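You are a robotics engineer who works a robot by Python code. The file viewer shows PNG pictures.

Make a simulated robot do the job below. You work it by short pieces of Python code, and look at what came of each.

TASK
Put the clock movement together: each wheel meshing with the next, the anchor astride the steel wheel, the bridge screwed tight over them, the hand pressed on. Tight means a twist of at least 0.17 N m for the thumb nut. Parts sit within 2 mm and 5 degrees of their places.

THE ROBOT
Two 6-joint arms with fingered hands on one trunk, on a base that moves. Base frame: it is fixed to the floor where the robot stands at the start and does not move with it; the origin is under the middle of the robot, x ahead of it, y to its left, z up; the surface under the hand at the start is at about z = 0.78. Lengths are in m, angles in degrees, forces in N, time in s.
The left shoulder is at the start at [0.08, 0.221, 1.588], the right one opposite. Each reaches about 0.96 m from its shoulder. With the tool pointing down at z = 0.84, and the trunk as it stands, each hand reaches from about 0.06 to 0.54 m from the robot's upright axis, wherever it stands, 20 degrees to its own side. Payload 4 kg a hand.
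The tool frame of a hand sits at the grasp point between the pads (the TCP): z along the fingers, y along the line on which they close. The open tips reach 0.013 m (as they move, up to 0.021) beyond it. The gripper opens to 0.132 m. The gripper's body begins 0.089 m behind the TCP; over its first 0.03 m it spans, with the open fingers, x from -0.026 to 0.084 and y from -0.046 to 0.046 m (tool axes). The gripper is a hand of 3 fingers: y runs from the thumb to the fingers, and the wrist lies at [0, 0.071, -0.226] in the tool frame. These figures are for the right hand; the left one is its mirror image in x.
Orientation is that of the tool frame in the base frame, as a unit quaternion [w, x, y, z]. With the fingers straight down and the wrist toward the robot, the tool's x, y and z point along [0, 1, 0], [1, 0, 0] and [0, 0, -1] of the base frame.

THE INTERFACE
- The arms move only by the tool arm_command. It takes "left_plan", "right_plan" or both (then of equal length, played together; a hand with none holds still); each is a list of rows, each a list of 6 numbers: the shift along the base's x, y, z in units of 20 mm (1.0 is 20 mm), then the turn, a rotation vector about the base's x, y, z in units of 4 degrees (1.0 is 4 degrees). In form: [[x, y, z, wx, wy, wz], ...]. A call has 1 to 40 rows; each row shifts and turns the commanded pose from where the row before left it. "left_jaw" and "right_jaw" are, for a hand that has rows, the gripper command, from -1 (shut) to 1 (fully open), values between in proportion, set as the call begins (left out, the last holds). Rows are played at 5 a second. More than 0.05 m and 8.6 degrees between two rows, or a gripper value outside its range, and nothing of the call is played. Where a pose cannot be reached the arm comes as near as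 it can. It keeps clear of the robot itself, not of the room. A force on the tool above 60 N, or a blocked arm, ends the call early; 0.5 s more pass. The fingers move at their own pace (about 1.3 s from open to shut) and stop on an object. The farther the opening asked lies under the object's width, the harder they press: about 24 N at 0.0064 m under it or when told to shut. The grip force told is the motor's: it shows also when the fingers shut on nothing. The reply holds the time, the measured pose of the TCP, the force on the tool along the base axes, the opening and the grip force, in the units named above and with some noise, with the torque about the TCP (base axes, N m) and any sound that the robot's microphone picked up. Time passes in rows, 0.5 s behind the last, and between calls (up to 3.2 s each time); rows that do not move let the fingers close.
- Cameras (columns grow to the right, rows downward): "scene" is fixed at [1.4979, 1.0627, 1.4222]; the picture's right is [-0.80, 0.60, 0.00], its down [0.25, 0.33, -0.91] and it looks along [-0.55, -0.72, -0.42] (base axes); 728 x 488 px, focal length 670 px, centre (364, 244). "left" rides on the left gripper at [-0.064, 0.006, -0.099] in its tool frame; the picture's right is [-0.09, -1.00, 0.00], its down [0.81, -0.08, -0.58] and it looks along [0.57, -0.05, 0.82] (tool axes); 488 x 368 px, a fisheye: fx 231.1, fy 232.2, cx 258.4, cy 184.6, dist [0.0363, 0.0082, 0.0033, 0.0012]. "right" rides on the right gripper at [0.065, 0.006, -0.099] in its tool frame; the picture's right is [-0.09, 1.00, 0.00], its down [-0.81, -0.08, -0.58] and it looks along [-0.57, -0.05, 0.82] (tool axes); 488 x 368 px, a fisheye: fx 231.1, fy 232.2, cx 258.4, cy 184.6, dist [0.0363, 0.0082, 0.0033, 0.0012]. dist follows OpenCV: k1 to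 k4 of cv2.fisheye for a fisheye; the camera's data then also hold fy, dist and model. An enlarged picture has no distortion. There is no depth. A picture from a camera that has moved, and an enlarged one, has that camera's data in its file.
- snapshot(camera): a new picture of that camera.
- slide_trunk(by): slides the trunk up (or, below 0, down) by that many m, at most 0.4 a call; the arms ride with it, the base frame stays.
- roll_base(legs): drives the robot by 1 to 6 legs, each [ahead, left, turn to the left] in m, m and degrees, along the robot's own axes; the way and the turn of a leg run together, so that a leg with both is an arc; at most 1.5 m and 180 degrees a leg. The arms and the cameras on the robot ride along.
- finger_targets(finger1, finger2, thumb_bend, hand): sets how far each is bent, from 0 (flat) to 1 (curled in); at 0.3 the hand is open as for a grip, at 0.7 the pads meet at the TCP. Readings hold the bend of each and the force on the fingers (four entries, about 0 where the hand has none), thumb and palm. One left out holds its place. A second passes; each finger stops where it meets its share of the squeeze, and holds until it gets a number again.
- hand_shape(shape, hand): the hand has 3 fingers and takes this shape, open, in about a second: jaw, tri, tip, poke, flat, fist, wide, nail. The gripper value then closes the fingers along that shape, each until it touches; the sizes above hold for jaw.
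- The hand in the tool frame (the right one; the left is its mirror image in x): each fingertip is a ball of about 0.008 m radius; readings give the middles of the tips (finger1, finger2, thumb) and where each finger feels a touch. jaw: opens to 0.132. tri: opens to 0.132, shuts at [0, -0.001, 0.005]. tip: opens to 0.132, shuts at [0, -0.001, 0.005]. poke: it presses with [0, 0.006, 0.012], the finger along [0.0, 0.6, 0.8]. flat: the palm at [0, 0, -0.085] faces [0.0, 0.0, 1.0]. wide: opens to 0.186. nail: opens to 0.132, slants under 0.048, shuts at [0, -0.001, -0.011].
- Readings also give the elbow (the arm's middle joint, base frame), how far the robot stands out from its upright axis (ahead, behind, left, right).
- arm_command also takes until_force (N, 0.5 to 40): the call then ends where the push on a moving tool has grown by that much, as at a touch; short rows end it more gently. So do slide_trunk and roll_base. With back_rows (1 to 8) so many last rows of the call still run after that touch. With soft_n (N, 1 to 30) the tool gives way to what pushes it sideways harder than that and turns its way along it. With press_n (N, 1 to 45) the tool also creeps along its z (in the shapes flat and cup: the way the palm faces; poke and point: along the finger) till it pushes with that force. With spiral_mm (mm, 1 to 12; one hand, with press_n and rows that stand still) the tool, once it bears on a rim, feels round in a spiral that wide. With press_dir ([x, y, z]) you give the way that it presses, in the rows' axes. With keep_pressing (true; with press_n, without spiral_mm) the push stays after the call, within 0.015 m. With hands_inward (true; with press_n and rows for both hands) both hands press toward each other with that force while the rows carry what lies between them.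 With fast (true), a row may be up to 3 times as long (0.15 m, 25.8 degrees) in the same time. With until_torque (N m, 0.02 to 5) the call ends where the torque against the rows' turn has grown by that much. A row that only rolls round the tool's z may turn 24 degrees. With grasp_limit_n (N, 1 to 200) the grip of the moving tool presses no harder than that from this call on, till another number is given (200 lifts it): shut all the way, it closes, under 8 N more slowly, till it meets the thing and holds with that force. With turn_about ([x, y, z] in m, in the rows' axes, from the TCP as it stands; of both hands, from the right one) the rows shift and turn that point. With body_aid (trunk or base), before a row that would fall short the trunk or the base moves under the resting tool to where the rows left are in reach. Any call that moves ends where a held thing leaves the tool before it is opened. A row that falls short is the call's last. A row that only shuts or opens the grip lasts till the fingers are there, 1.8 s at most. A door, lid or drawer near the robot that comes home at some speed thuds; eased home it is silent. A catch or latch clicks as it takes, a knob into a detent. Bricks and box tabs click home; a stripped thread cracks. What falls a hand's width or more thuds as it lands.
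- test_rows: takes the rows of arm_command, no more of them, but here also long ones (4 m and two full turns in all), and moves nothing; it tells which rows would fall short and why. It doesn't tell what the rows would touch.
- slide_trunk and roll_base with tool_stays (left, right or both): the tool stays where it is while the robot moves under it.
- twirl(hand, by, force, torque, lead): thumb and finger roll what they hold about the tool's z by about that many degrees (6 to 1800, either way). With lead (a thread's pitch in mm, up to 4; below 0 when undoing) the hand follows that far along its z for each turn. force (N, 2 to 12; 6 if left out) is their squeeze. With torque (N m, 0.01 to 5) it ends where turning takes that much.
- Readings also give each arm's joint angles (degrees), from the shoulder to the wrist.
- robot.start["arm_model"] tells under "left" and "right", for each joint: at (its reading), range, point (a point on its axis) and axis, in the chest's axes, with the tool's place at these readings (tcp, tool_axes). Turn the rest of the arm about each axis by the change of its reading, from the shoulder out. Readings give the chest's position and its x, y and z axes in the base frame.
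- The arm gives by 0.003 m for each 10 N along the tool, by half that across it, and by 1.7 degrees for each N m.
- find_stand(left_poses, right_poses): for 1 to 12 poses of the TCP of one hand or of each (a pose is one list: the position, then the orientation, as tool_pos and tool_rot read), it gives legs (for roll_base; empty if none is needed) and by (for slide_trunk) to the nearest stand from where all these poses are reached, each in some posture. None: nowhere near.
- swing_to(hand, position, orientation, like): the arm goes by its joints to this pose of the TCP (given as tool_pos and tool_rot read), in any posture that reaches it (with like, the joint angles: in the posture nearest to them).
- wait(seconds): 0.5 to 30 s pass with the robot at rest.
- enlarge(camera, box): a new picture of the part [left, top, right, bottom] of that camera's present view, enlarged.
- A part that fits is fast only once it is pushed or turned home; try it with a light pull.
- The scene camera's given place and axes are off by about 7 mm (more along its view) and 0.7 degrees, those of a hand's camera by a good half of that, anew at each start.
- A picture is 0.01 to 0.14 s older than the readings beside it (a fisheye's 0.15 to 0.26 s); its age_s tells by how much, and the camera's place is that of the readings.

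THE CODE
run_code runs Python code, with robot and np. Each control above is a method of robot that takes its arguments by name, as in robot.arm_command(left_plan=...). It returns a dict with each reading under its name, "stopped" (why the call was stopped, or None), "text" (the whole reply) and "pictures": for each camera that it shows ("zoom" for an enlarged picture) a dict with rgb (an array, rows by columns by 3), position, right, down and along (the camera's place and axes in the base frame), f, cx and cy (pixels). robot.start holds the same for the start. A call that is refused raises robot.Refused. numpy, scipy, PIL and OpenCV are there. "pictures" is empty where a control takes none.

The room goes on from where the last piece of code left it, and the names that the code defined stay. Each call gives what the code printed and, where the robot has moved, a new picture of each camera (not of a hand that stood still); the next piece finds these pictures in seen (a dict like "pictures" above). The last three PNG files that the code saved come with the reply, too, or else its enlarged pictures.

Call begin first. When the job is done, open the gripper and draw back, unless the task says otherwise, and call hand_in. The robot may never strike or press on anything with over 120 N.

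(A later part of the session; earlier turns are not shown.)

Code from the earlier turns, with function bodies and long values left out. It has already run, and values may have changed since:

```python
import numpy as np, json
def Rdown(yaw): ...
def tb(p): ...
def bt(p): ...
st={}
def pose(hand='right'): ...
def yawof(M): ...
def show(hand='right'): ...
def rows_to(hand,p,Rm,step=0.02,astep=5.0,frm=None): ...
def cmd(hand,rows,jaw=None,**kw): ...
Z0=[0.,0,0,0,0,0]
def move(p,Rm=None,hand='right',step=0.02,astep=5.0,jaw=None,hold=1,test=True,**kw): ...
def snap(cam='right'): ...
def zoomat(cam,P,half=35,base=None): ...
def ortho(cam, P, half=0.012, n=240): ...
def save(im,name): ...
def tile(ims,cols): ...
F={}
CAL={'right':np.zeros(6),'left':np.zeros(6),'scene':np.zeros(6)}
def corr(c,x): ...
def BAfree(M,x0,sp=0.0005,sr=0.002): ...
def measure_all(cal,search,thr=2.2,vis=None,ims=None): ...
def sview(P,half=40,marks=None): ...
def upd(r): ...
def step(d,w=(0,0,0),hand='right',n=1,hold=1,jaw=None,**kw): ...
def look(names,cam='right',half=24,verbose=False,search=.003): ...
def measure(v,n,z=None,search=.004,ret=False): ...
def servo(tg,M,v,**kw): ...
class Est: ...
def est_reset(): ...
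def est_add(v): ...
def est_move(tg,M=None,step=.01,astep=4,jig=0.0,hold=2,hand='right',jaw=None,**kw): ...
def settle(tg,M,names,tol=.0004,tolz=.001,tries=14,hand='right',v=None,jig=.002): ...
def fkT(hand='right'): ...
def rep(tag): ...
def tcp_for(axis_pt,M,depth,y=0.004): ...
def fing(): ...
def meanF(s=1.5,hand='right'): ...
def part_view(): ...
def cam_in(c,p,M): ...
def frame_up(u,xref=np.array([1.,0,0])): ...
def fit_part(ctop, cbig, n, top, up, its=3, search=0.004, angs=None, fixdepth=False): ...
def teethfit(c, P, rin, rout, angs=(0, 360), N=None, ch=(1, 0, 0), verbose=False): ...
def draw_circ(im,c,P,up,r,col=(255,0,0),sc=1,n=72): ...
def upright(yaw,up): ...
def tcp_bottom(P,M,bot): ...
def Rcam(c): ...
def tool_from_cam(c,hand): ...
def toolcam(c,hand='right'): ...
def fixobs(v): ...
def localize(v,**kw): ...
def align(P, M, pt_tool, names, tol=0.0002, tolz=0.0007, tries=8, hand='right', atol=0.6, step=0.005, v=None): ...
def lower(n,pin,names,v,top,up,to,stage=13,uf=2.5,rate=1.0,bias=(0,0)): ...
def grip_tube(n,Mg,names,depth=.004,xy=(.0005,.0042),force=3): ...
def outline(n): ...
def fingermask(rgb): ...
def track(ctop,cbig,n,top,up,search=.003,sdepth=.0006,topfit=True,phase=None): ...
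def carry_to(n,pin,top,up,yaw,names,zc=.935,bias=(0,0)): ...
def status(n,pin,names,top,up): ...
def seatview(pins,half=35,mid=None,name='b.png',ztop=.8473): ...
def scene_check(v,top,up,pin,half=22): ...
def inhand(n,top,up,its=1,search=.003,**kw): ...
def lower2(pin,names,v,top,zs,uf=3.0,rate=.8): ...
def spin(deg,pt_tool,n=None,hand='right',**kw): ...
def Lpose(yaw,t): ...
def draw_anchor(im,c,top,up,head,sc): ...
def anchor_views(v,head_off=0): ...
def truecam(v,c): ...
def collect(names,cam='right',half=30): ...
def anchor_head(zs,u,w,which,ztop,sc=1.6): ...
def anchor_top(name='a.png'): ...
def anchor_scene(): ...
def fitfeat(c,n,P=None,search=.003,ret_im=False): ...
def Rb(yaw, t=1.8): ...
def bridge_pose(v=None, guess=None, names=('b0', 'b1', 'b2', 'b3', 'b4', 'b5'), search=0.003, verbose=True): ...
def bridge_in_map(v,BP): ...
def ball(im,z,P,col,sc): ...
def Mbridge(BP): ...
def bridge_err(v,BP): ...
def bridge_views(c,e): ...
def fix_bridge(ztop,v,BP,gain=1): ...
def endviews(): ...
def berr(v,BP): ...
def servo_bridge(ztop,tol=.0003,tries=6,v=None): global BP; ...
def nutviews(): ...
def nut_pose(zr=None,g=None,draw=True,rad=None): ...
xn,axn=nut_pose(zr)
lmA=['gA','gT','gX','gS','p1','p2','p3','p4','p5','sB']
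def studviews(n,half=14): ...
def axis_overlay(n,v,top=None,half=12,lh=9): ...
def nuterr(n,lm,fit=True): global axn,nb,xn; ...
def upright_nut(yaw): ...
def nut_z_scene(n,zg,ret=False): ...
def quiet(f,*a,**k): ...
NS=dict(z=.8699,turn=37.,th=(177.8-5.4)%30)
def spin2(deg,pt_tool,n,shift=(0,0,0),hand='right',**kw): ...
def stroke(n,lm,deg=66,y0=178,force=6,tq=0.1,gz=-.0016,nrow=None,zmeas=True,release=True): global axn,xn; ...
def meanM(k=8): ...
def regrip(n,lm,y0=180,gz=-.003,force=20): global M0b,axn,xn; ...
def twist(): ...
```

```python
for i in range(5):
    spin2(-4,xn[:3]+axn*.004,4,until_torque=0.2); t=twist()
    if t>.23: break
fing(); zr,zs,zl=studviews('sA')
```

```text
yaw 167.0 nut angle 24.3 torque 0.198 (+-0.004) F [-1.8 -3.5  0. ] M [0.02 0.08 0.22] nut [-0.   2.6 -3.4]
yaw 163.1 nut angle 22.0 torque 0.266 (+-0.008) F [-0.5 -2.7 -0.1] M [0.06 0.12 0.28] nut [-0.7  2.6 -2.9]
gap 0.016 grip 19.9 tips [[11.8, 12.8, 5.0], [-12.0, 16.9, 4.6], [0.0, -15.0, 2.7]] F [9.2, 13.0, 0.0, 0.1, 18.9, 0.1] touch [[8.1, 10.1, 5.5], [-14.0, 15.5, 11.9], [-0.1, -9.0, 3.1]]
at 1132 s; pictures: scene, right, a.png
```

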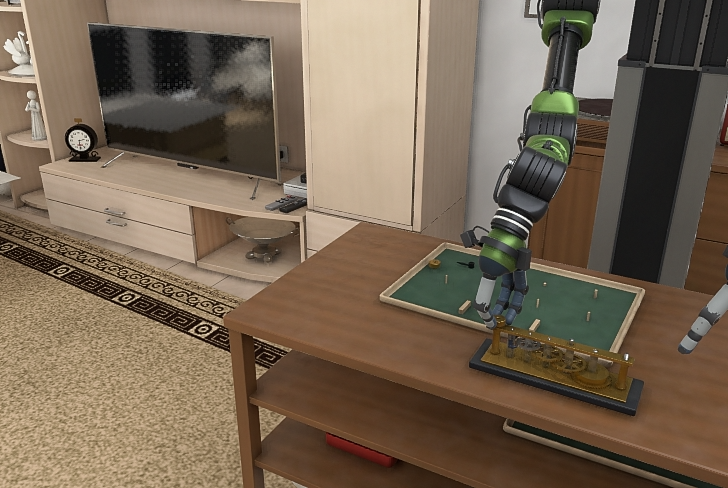

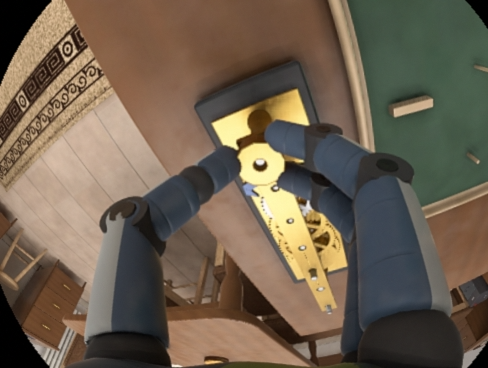

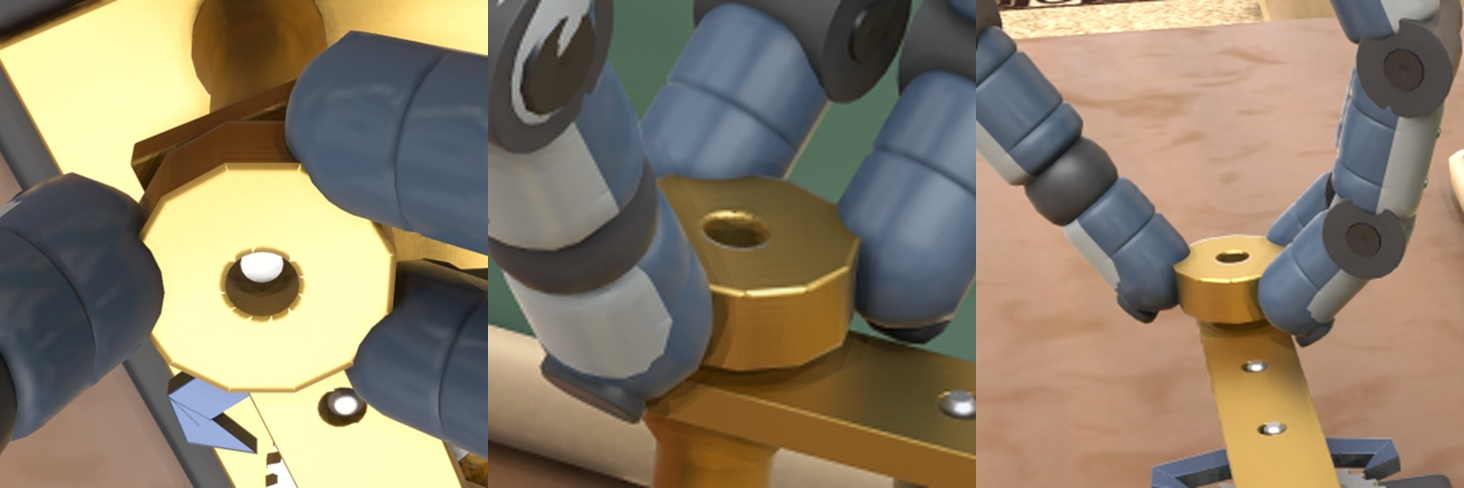

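```python
spin2(4,xn[:3]+axn*.004,3)
cmd('right',[Z0]*4,jaw=-0.52); fing()
NS['dz']=.0003
regrip('sA',lmA,y0=181,gz=-.0012); twist()
for i in range(7):
    spin2(-3,xn[:3]+axn*.004,3,until_torque=0.2); t=twist(); fing()
    if t>.23: break
zr,zs,zl=studviews('sA')
```

```text
gap 0.0318 grip 0.1 tips [[11.7, 24.2, 4.1], [-11.6, 24.1, 5.2], [0.4, -24.6, 3.9]] F [0.0, 0.0, 0.0, 0.0, 0.1, 0.0] touch [[8.2, 9.8, 5.6], [-7.7, 10.4, 4.3], [-0.3, -8.4, 3.0]]
nut top [ 0.6   1.58 -1.12] tilt [0.6  0.89] ph 8.4 r 11.89 med 0.13
nut angle 22.6 (before 0.8)
bias (array([-0.0017, -0.0006,  0.0025]), array([ 0.0733, -0.0686,  0.085 ]), np.float64(0.004592793267718459))
gap 0.0147 grip 20.0 tips [[12.7, 15.9, 4.4], [-12.0, 14.8, 4.6], [0.1, -16.4, 4.4]] F [9.1, 10.6, 0.0, 0.0, 19.1, 0.1] touch [[9.4, 10.6, 5.0], [-7.5, 11.5, 5.6], [-0.5, -9.2, 4.3]]
right t 1147.9 pos [0.8676 0.0895 0.8662] yaw -179.19 z [-0.0066  0.0028 -1.    ] F [ 1.1  1.9 -0.4] M [-0.01  0.03 -0.04] gap 0.0147 grip 20.0 stop None
yaw 180.8 nut angle 24.4 torque -0.088 (+-0.005) F [ 1.5  1.8 -0.1] M [-0.    0.03 -0.09] nut [ 0.1  2.2 -1.2]
yaw 177.8 nut angle 24.0 torque -0.012 (+-0.006) F [ 0.8  1.9 -0.2] M [ 0.01  0.01 -0.01] nut [ 0.1  2.1 -1.4]
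gap 0.0148 grip 19.7 tips [[12.2, 14.3, 4.9], [-12.0, 14.8, 4.6], [0.1, -16.4, 4.4]] F [11.4, 9.9, 0.0, 0.1, 19.0, 0.0] touch [[10.0, 10.1, 4.6], [-7.1, 11.8, 4.8], [-0.8, -9.9, 3.6]]
yaw 174.9 nut angle 24.0 torque 0.018 (+-0.007) F [-2.5  0.5 -3. ] M [0.01 0.   0.02] nut [ 0.1  2.5 -1. ]
gap 0.0146 grip 20.2 tips [[12.2, 14.3, 4.9], [-12.0, 14.8, 4.6], [0.1, -16.4, 4.4]] F [12.4, 10.3, 0.1, 0.0, 16.7, 0.0] touch [[8.1, 10.5, 5.3], [-7.7, 11.9, 4.8], [-1.3, -9.5, 3.7]]
yaw 172.3 nut angle 23.3 torque 0.063 (+-0.005) F [-1.1 -1.6 -1.2] M [-0.01  0.    0.07] nut [ 0.2  2.5 -0.9]
gap 0.0142 grip 20.2 tips [[12.2, 14.3, 4.9], [-12.0, 14.8, 4.6], [0.2, -15.4, 4.3]] F [12.9, 9.8, 0.0, 0.1, 17.4, 0.0] touch [[8.0, 10.3, 5.4], [-6.9, 11.9, 5.0], [-1.1, -9.5, 3.3]]
yaw 169.1 nut angle 21.6 torque 0.078 (+-0.009) F [-2.2 -0.1 -0.2] M [0.01 0.02 0.08] nut [ 0.1  2.6 -1.1]
gap 0.0142 grip 20.3 tips [[12.2, 14.3, 4.9], [-12.0, 14.8, 4.6], [-1.1, -14.8, 3.7]] F [13.5, 10.9, 0.1, 0.0, 17.0, 0.0] touch [[8.1, 9.9, 4.9], [-8.1, 11.0, 4.6], [-1.1, -9.4, 3.9]]
yaw 165.9 nut angle 18.7 torque 0.083 (+-0.008) F [-1.7 -0.7 -0.1] M [-0.   -0.01  0.09] nut [ 0.1  2.4 -1. ]
gap 0.0148 grip 20.1 tips [[12.2, 14.3, 4.9], [-12.1, 14.5, 4.5], [0.6, -16.0, 4.0]] F [13.5, 12.2, 0.1, 0.1, 17.9, 0.0] touch [[7.8, 9.9, 5.3], [-7.5, 10.7, 4.6], [0.3, -9.9, 3.4]]
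yaw 163.1 nut angle 19.6 torque 0.097 (+-0.006) F [-2.6 -0.2 -0.6] M [-0.01 -0.01  0.1 ] nut [-1.4  1.5  2.1]
gap 0.0148 grip 19.9 tips [[12.2, 14.3, 4.9], [-12.1, 14.5, 4.5], [-0.2, -15.1, 4.4]] F [13.7, 11.9, 0.0, 0.0, 17.3, 0.1] touch [[7.6, 10.3, 4.9], [-7.6, 10.9, 5.0], [0.0, -10.4, 3.5]]
yaw 160.1 nut angle 12.8 torque 0.111 (+-0.008) F [-2.6 -1.1 -0.4] M [-0.   -0.    0.12] nut [ 0.8  2.4 -2.1]
gap 0.0148 grip 20.3 tips [[12.2, 14.3, 4.9], [-12.1, 14.5, 4.5], [-0.6, -16.4, 3.6]] F [14.1, 11.3, 0.0, 0.1, 17.4, 0.0] touch [[7.8, 9.5, 4.5], [-8.2, 10.9, 4.7], [0.3, -10.3, 3.9]]
at 1188 s; pictures: scene, right, a.png
```

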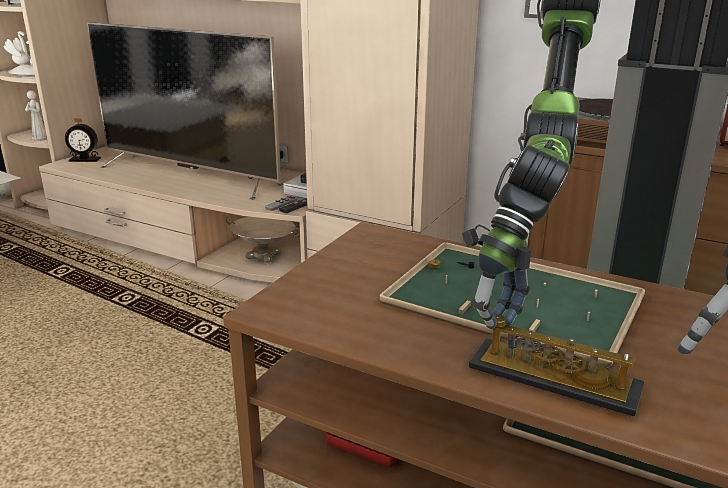

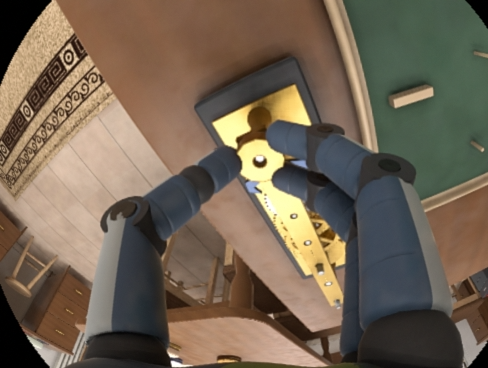

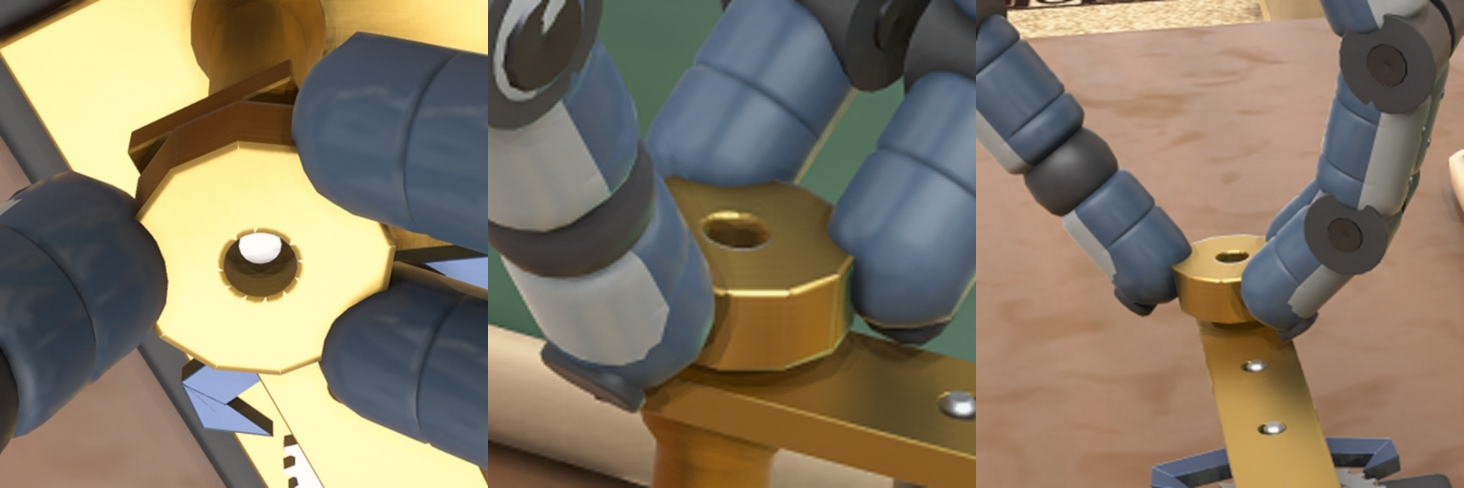

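```python
def touches():
    for k in st:
        if k.startswith('right') and 'touch' in k: return st[k]
def tighten(n,lm,target=.22,y0=181,ymin=158,first=10,gz=-.0013,stepdeg=4):
    regrip(n,lm,y0=y0,gz=gz); t=twist()
    spin2(-first,xn[:3]+axn*.004,first,until_torque=0.3); t=twist()
    while t<target and yawof(pose('right')[1])%360-stepdeg>ymin-1:
        spin2(-stepdeg,xn[:3]+axn*.004,4,until_torque=0.2); t=twist(); print('    touch z',[None if q is None else round(q[2]*1e3,1) for q in touches()])
    return t
def letgo(back=3):
    spin2(back,xn[:3]+axn*.004,3); cmd('right',[Z0]*4,jaw=-0.52)
letgo()
t=tighten('sA',lmA)
zr,zs,zl=studviews('sA')
```

```text
nut top [ 0.4   1.68 -0.53] tilt [0.29 0.6 ] ph 17.1 r 11.89 med 0.11
nut angle 14.2 (before 22.6)
bias (array([ 0.008 , -0.0036,  0.0037]), array([-0.0236, -0.0373,  0.05  ]), np.float64(0.004656145133047293))
gap 0.0159 grip 20.2 tips [[11.8, 15.9, 5.0], [-11.5, 16.2, 4.8], [0.5, -16.5, 4.7]] F [8.9, 9.3, 0.1, 0.1, 19.2, 0.0] touch [[8.0, 10.4, 4.7], [-9.2, 10.9, 5.3], [-0.2, -9.3, 4.3]]
right t 1203.1 pos [0.8694 0.0898 0.8649] yaw -178.72 z [-0.0017 -0.0011 -1.    ] F [ 2.6 -0.2 -0.3] M [-0.01  0.01  0.03] gap 0.0159 grip 20.2 stop None
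yaw 181.3 nut angle 14.3 torque 0.039 (+-0.008) F [2.2 0.  0.1] M [-0.01  0.01  0.04] nut [ 0.   2.5 -0.8]
yaw 171.5 nut angle 13.9 torque 0.042 (+-0.006) F [-2.1 -1.4 -0.1] M [0.02 0.04 0.05] nut [-0.2  2.7 -1.2]
yaw 167.6 nut angle 13.0 torque 0.055 (+-0.007) F [-2.3 -0.3 -0.1] M [0.04 0.02 0.06] nut [-0.5  2.6 -1.2]
    touch z [4.0, 5.0, 4.6]
yaw 163.3 nut angle 13.1 torque 0.079 (+-0.007) F [-2.3 -0.4 -0.2] M [0.01 0.01 0.08] nut [-0.5  2.8 -0.7]
    touch z [4.1, 4.5, 4.3]
yaw 159.4 nut angle 9.8 torque 0.113 (+-0.005) F [-2.4 -1.3  0.1] M [0.   0.01 0.12] nut [ 0.3  2.6 -2.3]
    touch z [3.3, 5.1, 4.7]
at 1229 s; pictures: scene, a.png
```

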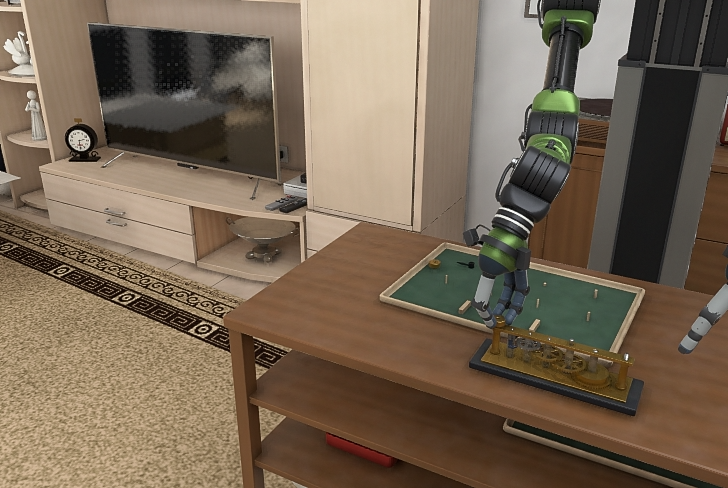

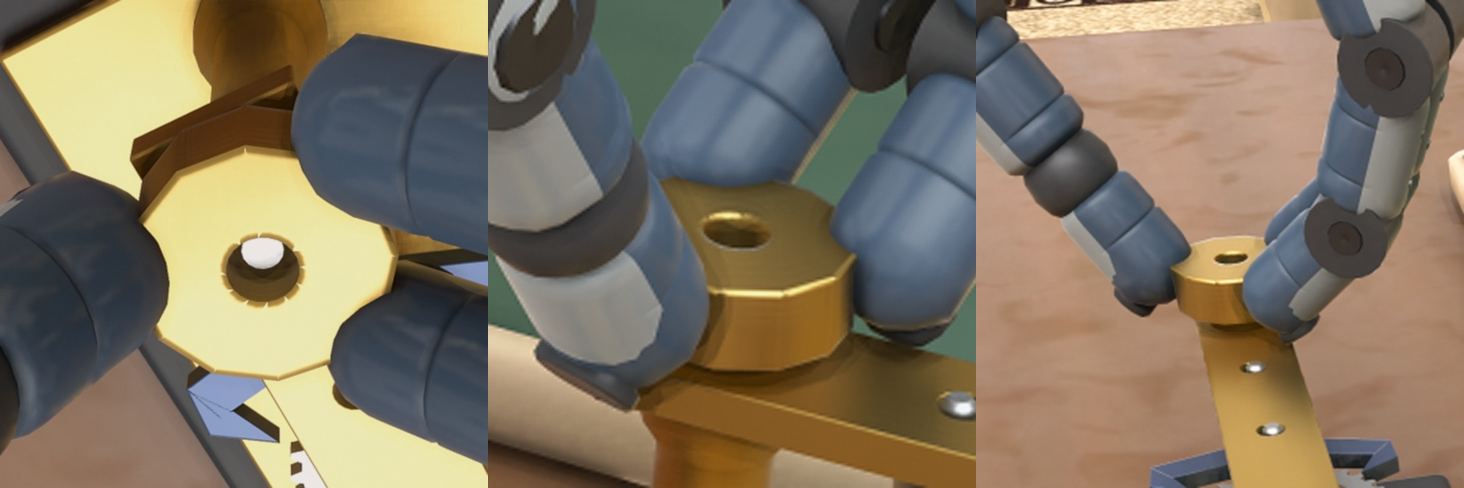

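```python
def nut_angle_scene(n):
    c=sview(np.r_[F[n][:2],NS['z']],9); return c
def fast_stroke(n,lm,deg=30,per=4,tq=.24,y0=181,gz=-.0013,force=200):
    global xn,axn
    gp=np.array([.0005,.0018,gz]); M1=Rdown(y0); P=np.r_[F[n][:2]+NS.get('off',0),NS['z']+NS.get('dz',0)]
    p,M=pose('right')
    if abs((yawof(M)-y0+180)%360-180)>3: move(P+[0,0,.0025]-M1@gp,M1,astep=6)
    v=quiet(align,P,M1,gp,lm,tol=.0005,tolz=.0004,tries=9,step=.003,atol=1)
    xn,axn=quiet(nut_pose,g=np.r_[gp,0,0,0,.012],draw=False,rad=.01189); pt,Mt=v['true']
    th=(yawof(Mt)-np.degrees(xn[5]))%30; print('nut angle %.1f (before %.1f)'%(th,NS['th']),'in tool',(xn[:3]*1e3).round(1)); NS['th']=th
    if deg==0: return
    cmd('right',[Z0]*2,jaw=-0.6); cmd('right',[Z0]*6,jaw=-1,grasp_limit_n=6); r=cmd('right',[Z0]*3,jaw=-1,grasp_limit_n=force)
    print('  gripped: M',tb(r['right_moment']).round(2),'grip',r['right_grasp_force'])
    p,M=pose('right'); k=int(np.ceil(deg/per)); ya=yawof(M)
    r=cmd('right',[[0,0,0,0,0,-deg/k/4]]*k,turn_about=[float(x) for x in bt(M@(xn[:3]+axn*.004))],until_torque=tq)
    print('  stop:',r['stopped'],'| hand turned %.1f'%((ya-yawof(pose('right')[1])+90)%360-90),'M',tb(r['right_moment']).round(2),'F',tb(r['right_wrist_force']).round(1)); fing()
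    x,_=quiet(nut_pose,g=xn,draw=False,rad=.01189); print('  nut angle now %.1f'%((yawof(pose('right')[1])-np.degrees(x[5]))%30),(x[:3]*1e3).round(1))
    return r
letgo(2)
r=fast_stroke('sA',lmA)
for i in range(4): print(tb(upd(robot.wait(seconds=.5))['right_moment']).round(2))
zr,zs,zl=studviews('sA')
```

```text
nut angle 11.8 (before 14.2) in tool [ 0.6  1.9 -1.1]
  gripped: M [-0.01  0.01  0.1 ] grip 24.0
  stop: None | hand turned 30.2 M [0.02 0.   0.12] F [-1.4 -2.8  0.3]
gap 0.0158 grip 24.0 tips [[12.1, 12.6, 4.0], [-12.0, 15.6, 5.1], [-0.4, -14.7, 2.4]] F [15.4, 12.3, 0.1, 0.1, 20.8, 0.1] touch [[7.5, 10.5, 5.9], [-7.5, 12.9, 4.2], [-0.3, -8.7, 3.3]]
  nut angle now 6.5 [-3.7  1.5  4.3]
[0.02 0.04 0.15]
[ 0.   -0.02  0.13]
[ 0.01 -0.    0.15]
[-0.01  0.02  0.14]
at 1246 s; pictures: scene, right, a.png
```

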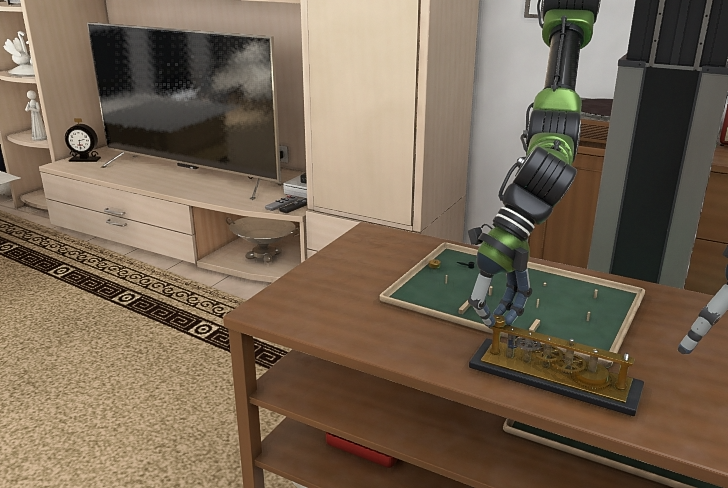

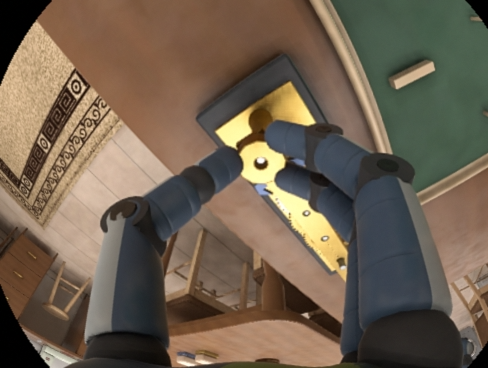

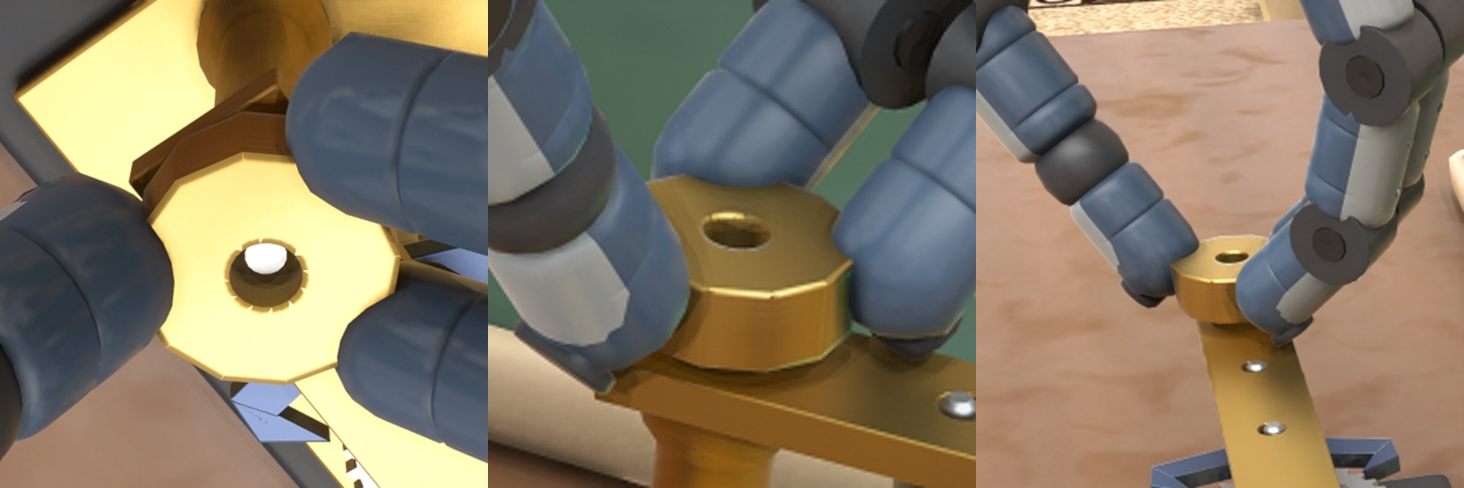

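```python
def tighten2(n,lm,target=.21,phase=26,ymax=182,ymin=150,gz=-.0014,stepdeg=4):
    global xn,axn,M0b
    fast_stroke(n,lm,deg=0,y0=178,gz=gz+.0006)
    y0=ymax-((ymax-NS['th']-phase)%30); print('y0 %.1f'%y0)
    gp=np.array([.0005,.0018,gz]); P=np.r_[F[n][:2]+NS.get('off',0),NS['z']+NS.get('dz',0)]
    v=quiet(align,P,Rdown(y0),gp,lm,tol=.0005,tolz=.0004,tries=9,step=.003,atol=.8)
    xn,axn=nut_pose(g=np.r_[gp,0,0,0,.012],draw=False,rad=.01189)
    M0b=meanM(8)
    cmd('right',[Z0]*2,jaw=-0.6); cmd('right',[Z0]*6,jaw=-1,grasp_limit_n=6); cmd('right',[Z0]*3,jaw=-1,grasp_limit_n=200); t=twist()
    while t<target and yawof(pose('right')[1])%360-stepdeg>ymin-1:
        spin2(-stepdeg,xn[:3]+axn*.004,4,until_torque=0.2); t=twist(); print('    touch z',[None if q is None else round(q[2]*1e3,1) for q in touches()],st['right_finger forces'])
    return t
letgo(2)
t=tighten2('sA',lmA)
zr,zs,zl=studviews('sA')
```

```text
nut angle 5.6 (before 11.8) in tool [ 0.1  2.  -0.4]
y0 181.6
nut top [-0.11  1.62 -1.19] tilt [0.41 1.  ] ph 26.0 r 11.89 med 0.12
yaw 181.6 nut angle 5.1 torque 0.091 (+-0.007) F [ 1.4  0.4 -0.1] M [-0.01  0.04  0.09] nut [-0.3  2.2 -1.3]
yaw 177.7 nut angle 1.8 torque 0.153 (+-0.006) F [-0.8  0.6  0.1] M [-0.    0.07  0.15] nut [-0.4  2.3 -1.4]
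    touch z [4.7, 4.9, 2.9] [13.0, 13.4, 0.1, 0.0, 22.9, 0.0]
yaw 174.0 nut angle 28.3 torque 0.131 (+-0.007) F [1.8 1.9 0.1] M [-0.    0.03  0.13] nut [-0.4  2.  -1.3]
    touch z [3.8, 5.4, 2.3] [12.1, 13.1, 0.1, 0.1, 24.2, 0.0]
yaw 170.0 nut angle 24.6 torque 0.144 (+-0.004) F [1.7 1.4 0. ] M [-0.01  0.05  0.14] nut [-0.4  2.  -1.5]
    touch z [4.8, 5.6, 2.9] [12.9, 13.3, 0.1, 0.0, 24.4, 0.1]
yaw 166.1 nut angle 21.0 torque 0.172 (+-0.008) F [-1.5  2.6  1. ] M [0.01 0.06 0.17] nut [-0.5  2.3 -1.6]
    touch z [4.9, 4.3, 2.8] [13.6, 15.2, 0.1, 0.0, 23.1, 0.1]
yaw 162.0 nut angle 16.8 torque 0.190 (+-0.008) F [-3.   1.5  0.1] M [0.01 0.06 0.19] nut [-0.5  2.4 -1.5]
    touch z [5.2, 4.2, 2.8] [14.6, 15.2, 0.0, 0.1, 22.1, 0.0]
yaw 158.1 nut angle 13.3 torque 0.183 (+-0.005) F [-2.1 -0.4  0.1] M [0.   0.05 0.18] nut [-0.2  2.3 -1.8]
    touch z [5.6, 3.7, 2.8] [15.3, 14.3, 0.0, 0.0, 22.7, 0.0]
yaw 154.0 nut angle 9.4 torque 0.200 (+-0.007) F [-1.8 -0.2  0. ] M [-0.01  0.06  0.2 ] nut [-0.3  2.3 -1.7]
    touch z [5.1, 3.7, 2.6] [15.7, 14.4, 0.1, 0.0, 22.9, 0.2]
yaw 150.0 nut angle 5.7 torque 0.229 (+-0.010) F [-2.3 -0.4 -0. ] M [0.   0.05 0.23] nut [-0.5  2.3 -1.4]
    touch z [5.7, 4.1, 3.4] [16.5, 14.5, 0.1, 0.0, 23.0, 0.0]
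at 1312 s; pictures: scene, a.png
```

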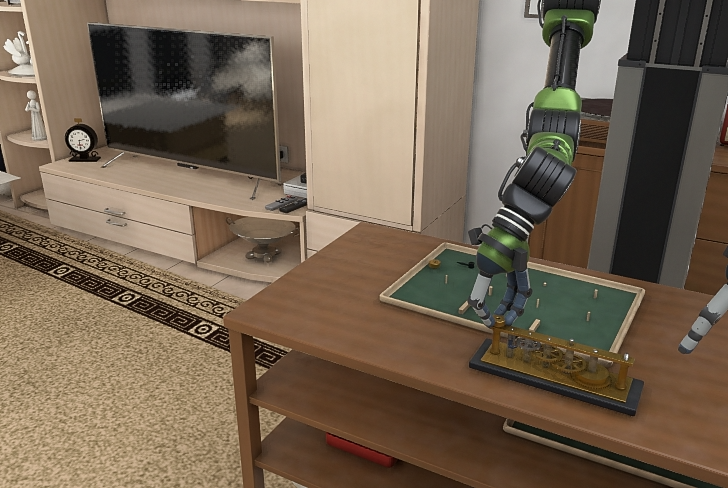

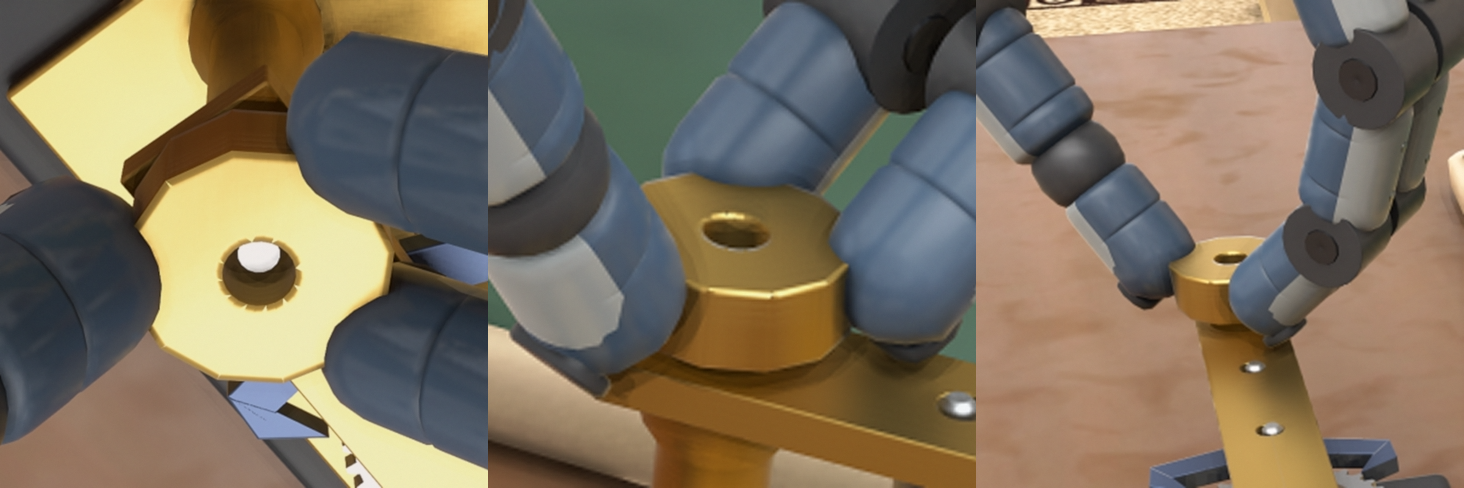

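```python
letgo(1.5); x,_=nut_pose(g=xn,draw=False,rad=.01189); print('nut A angle',(yawof(pose('right')[1])-np.degrees(x[5]))%30); print(nut_z_scene('sA',NS['z'],True)[:4])
NSA=dict(NS)
step([0,0,45],n=6,hold=1,until_force=5); show('right')
zs=sview(np.r_[F['sA'][:2],.858],14); save(zs['rgb'],'a.png'); imA=zs['rgb'].copy()
t=robot.test_rows(right_plan=rows_to('right',[0.60,-0.13,0.87],Rdown(135),.03,6)); print(t['text'][:200])
```

```text
nut top [-0.3   3.34 -1.47] tilt [-0.    0.36] ph 24.5 r 11.89 med 0.18
nut A angle 6.527594526781655
(np.float64(0.8658441480487539), np.float64(-0.00014314727493189308), 2.539448931887076, 7.434306501933695e-05)
right t 1316.6 pos [0.8703 0.0871 0.9091] yaw 151.02 z [-0.0013 -0.0025 -1.    ] F [-0.5  0.1  0. ] M [-0.    0.02 -0.01] gap 0.0315 grip 0.0 stop None
every row is in reach
right fingertips at the last pose, as now bent (base frame): [[0.573, 0.125, 0.865], [0.581, 0.148, 0.865], [0.623, 0.119, 0.866]]
at 1317 s; pictures: scene, right, a.png
```

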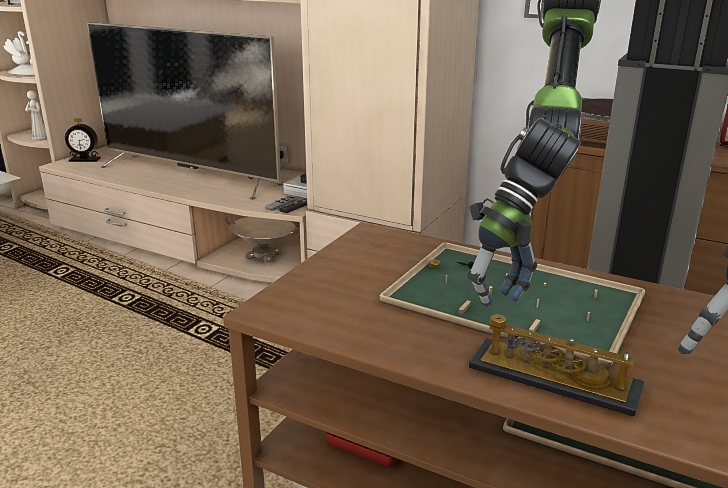

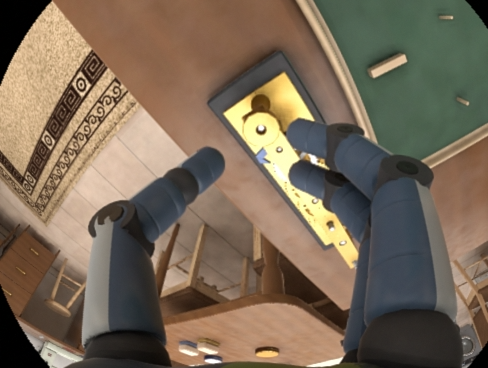

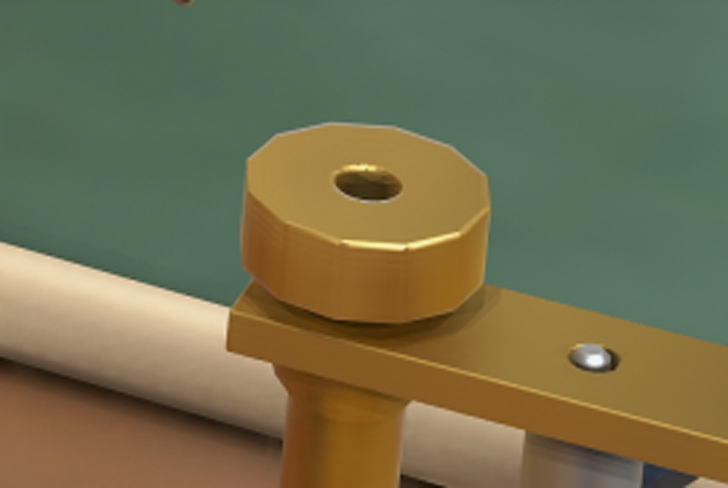

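```python
cmd('right',[Z0]*2,jaw=-0.45,grasp_limit_n=200)
move([0.60,-0.13,0.87],Rdown(135),step=.03); show('right')
v=look(['nut2','gS','gX','gA','gT','gC'],verbose=True); print(v['true'][0]); measure(v,'nut2')
s=truecam(v,corr(v['base'],CAL['right'])) if False else None
```

```text
right t 1320.4 pos [ 0.6003 -0.1292  0.8712] yaw 135.44 z [ 0.  0. -1.] F [ 0.4  0.2 -0.3] M [-0.02  0.01  0.01] gap 0.0355 grip 0.0 stop None
loc [ 1.21  1.47 -0.76] [0.4  0.06 0.1 ] {'nut2': 0.07, 'gS': 0.14, 'gX': 0.05}
[ 0.6016 -0.1286  0.8719]
nut2 [ 0.5997 -0.1354  0.8017] r 3.34 med 0.012 sc 4.4
at 1320 s; pictures: scene, right, 4663_zoom.png, 4664_zoom.png, 4665_zoom.png
```

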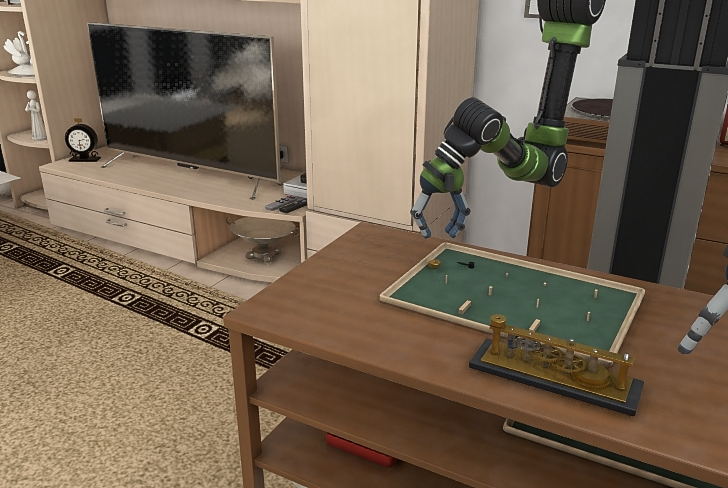

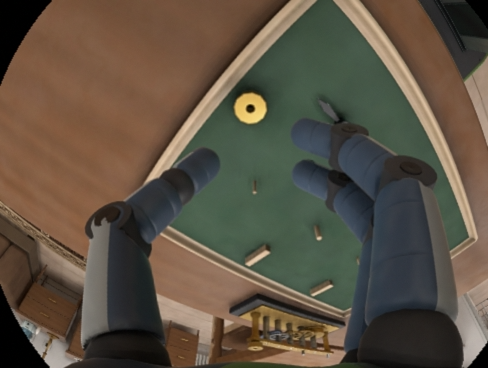

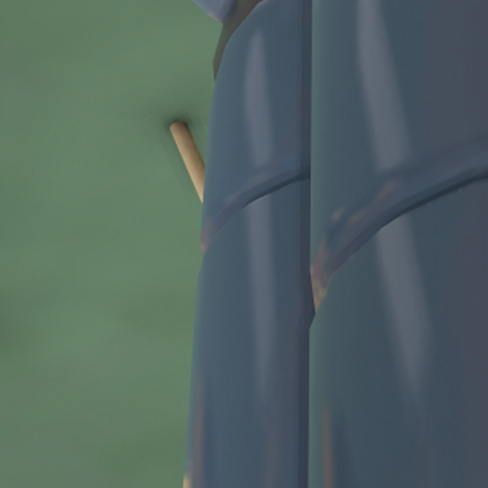

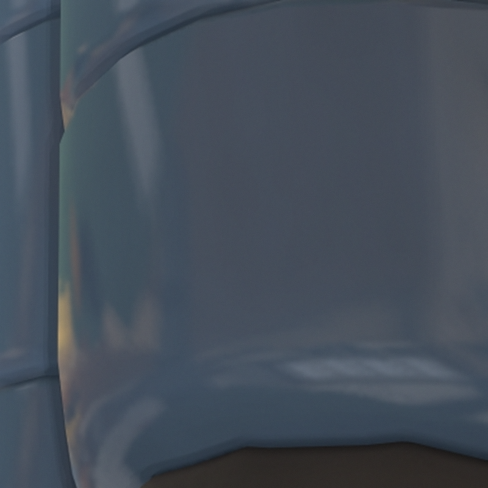

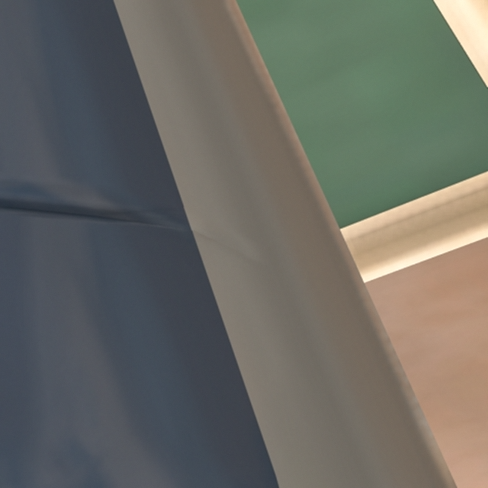

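```python
cb=corr(v['base'],CAL['right'])
z=zoomat('right',F['nut2'],60,cb); c=truecam(v,z)
im=ortho(c,np.array([0.5997,-0.1353,0.7887]),.05,700); im2=ortho(c,np.array([0.5997,-0.1353,0.8017]),.05,700)
save(tile([im,im2],2),'a.png')
zs=sview(F['hand'],16); save(zs['rgb'],'b.png')
```

```text
at 1320 s; pictures: a.png, b.png
```

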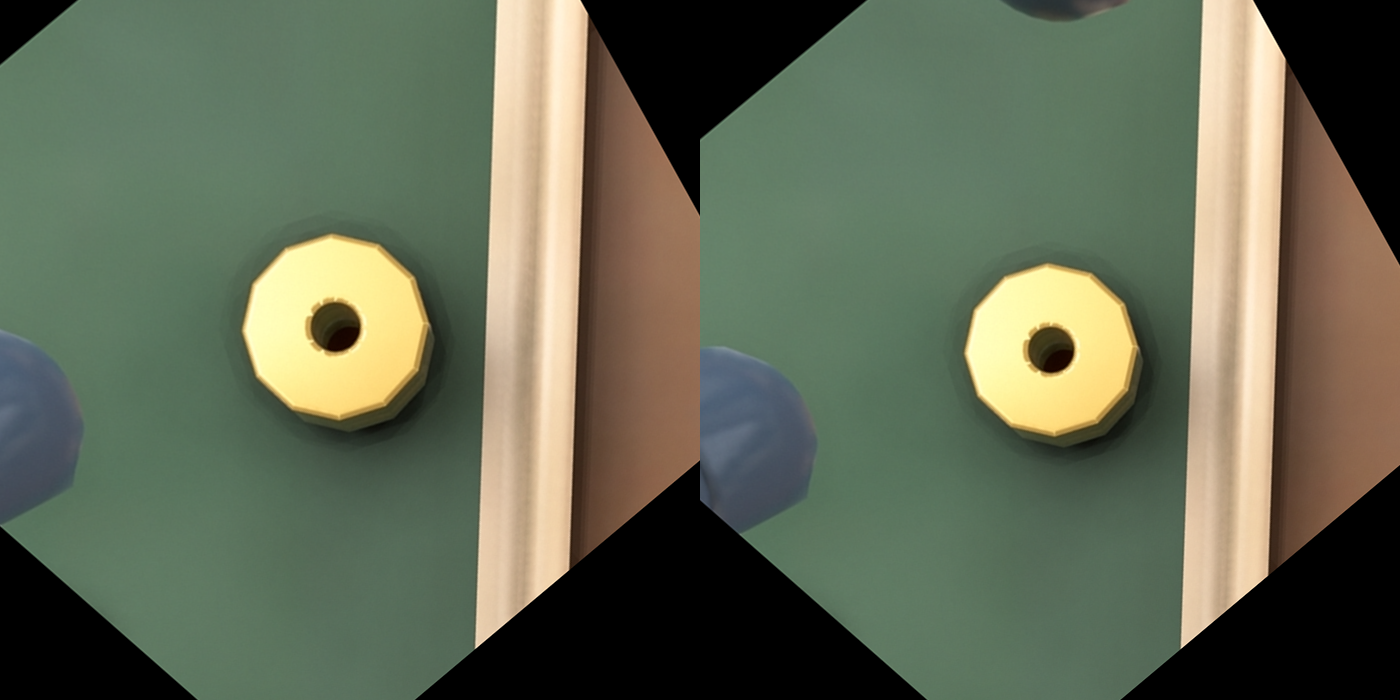

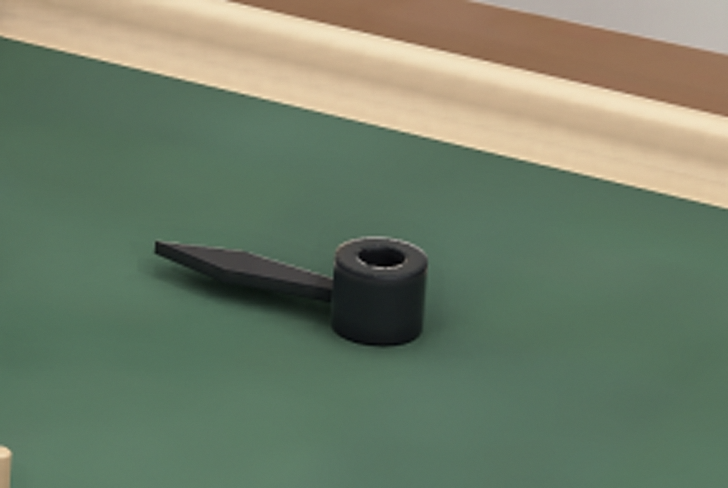

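```python
for y in (150,154,157,160,163,166):
    t=robot.test_rows(right_plan=rows_to('right',[0.6005,-0.1355,0.80],Rdown(y),.02,5)); print(y,t['text'][:160].replace('\n',' '))
print(st['right_joint angles']); print([ (j['range']) for j in robot.start['arm_model']['right']['joints']] if 'joints' in robot.start['arm_model']['right'] else robot.start['arm_model']['right'].keys())
```

```text
150 every row is in reach right fingertips at the last pose, as now bent (base frame): [[0.575, 0.113, 0.794], [0.578, 0.137, 0.794], [0.629, 0.12, 0.795]]
154 every row is in reach right fingertips at the last pose, as now bent (base frame): [[0.576, 0.112, 0.794], [0.577, 0.136, 0.794], [0.629, 0.122, 0.795]]
157 every row is in reach right fingertips at the last pose, as now bent (base frame): [[0.577, 0.11, 0.794], [0.576, 0.134, 0.794], [0.629, 0.123, 0.795]]
160 right hand would fall short: row 5 (row 5: joint 6 at its end (1 is at the shoulder); short by 0.008 m and 3.0 degrees; the last pose is in reach with the trunk
163 right hand would fall short: row 5, 6 (row 5: joint 6 at its end (1 is at the shoulder); short by 0.003 m and 2.0 degrees; no clear posture reaches the last pos
166 right hand would fall short: row 6, 7 (row 6: joint 6 at its end (1 is at the shoulder); short by 0.01 m and 5.0 degrees; the last pose is in reach with the tru
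[11.4, 3.8, 0.0, 120.0, -20.6, -88.8, -152.7]
dict_keys(['at', 'range', 'point', 'axis', 'slides', 'tcp', 'tool_axes'])
at 1320 s; pictures: scene
```

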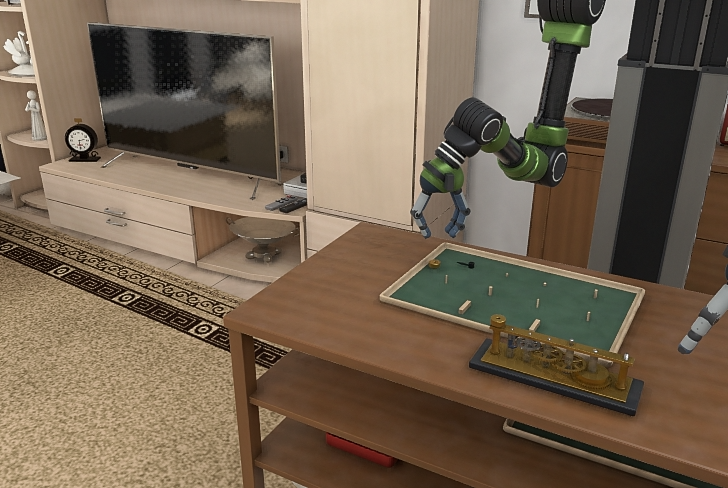

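```python
Mn=Rdown(155); lmn=['nut2','gS','gX','gA']; gp=np.array([.0010,.0015,-.0016])
cmd('right',[Z0]*2,jaw=-0.56)
move(F['nut2']+[0,0,.028]-Mn@gp,Mn); fing()
v=align(F['nut2']+[0,0,.016],Mn,gp,lmn,tol=.0007,tolz=.002,tries=5,atol=1)
r=step([0,0,-9],n=6,hold=2,until_force=2.5); show('right')
v=align(F['nut2']+[0,0,.005],Mn,gp,lmn,tol=.0006,tolz=.001,tries=5,step=.002,atol=1); show('right')
zs=sview(F['nut2'],16); zr=zoomat('right',np.array([0,-0.004,0.003]),70,toolcam(snap()))
save(tile([zr['rgb'],zs['rgb'][:,120:608]],2),'a.png')
```

```text
gap 0.0281 grip 0.1 tips [[12.1, 21.5, 5.0], [-11.9, 22.8, 4.9], [0.2, -23.7, 4.4]] F [0.0, 0.1, 0.0, 0.0, 0.0, 0.0] touch [[7.3, 10.8, 5.3], [-9.6, 10.7, 3.9], [1.3, -10.5, 3.4]]
 align 0 err [ 0.98  0.47 12.16] ang [0.75 0.05 0.05] n 4
 align 1 err [-1.43  0.5  -1.12] ang [ 0.48 -0.12 -0.08] n 4
 align 2 err [-0.02  0.26 -0.96] ang [ 0.48 -0.06 -0.07] n 4
right t 1326.8 pos [ 0.6009 -0.1349  0.8061] yaw 154.99 z [ 0.0054  0.0084 -0.9999] F [ 0.1 -0.1  0. ] M [-0.01 -0.03 -0.02] gap 0.0281 grip 0.1 stop None
 align 0 err [0.04 0.97 0.81] ang [ 0.5  -0.02 -0.05] n 4
 align 1 err [0.07 0.3  0.89] ang [ 0.52 -0.02 -0.07] n 4
right t 1327.5 pos [ 0.6012 -0.1377  0.8065] yaw 154.99 z [ 0.0054  0.0084 -0.9999] F [0.6 0.7 1. ] M [0.   0.01 0.  ] gap 0.0281 grip 0.0 stop None
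at 1328 s; pictures: scene, right, a.png
```

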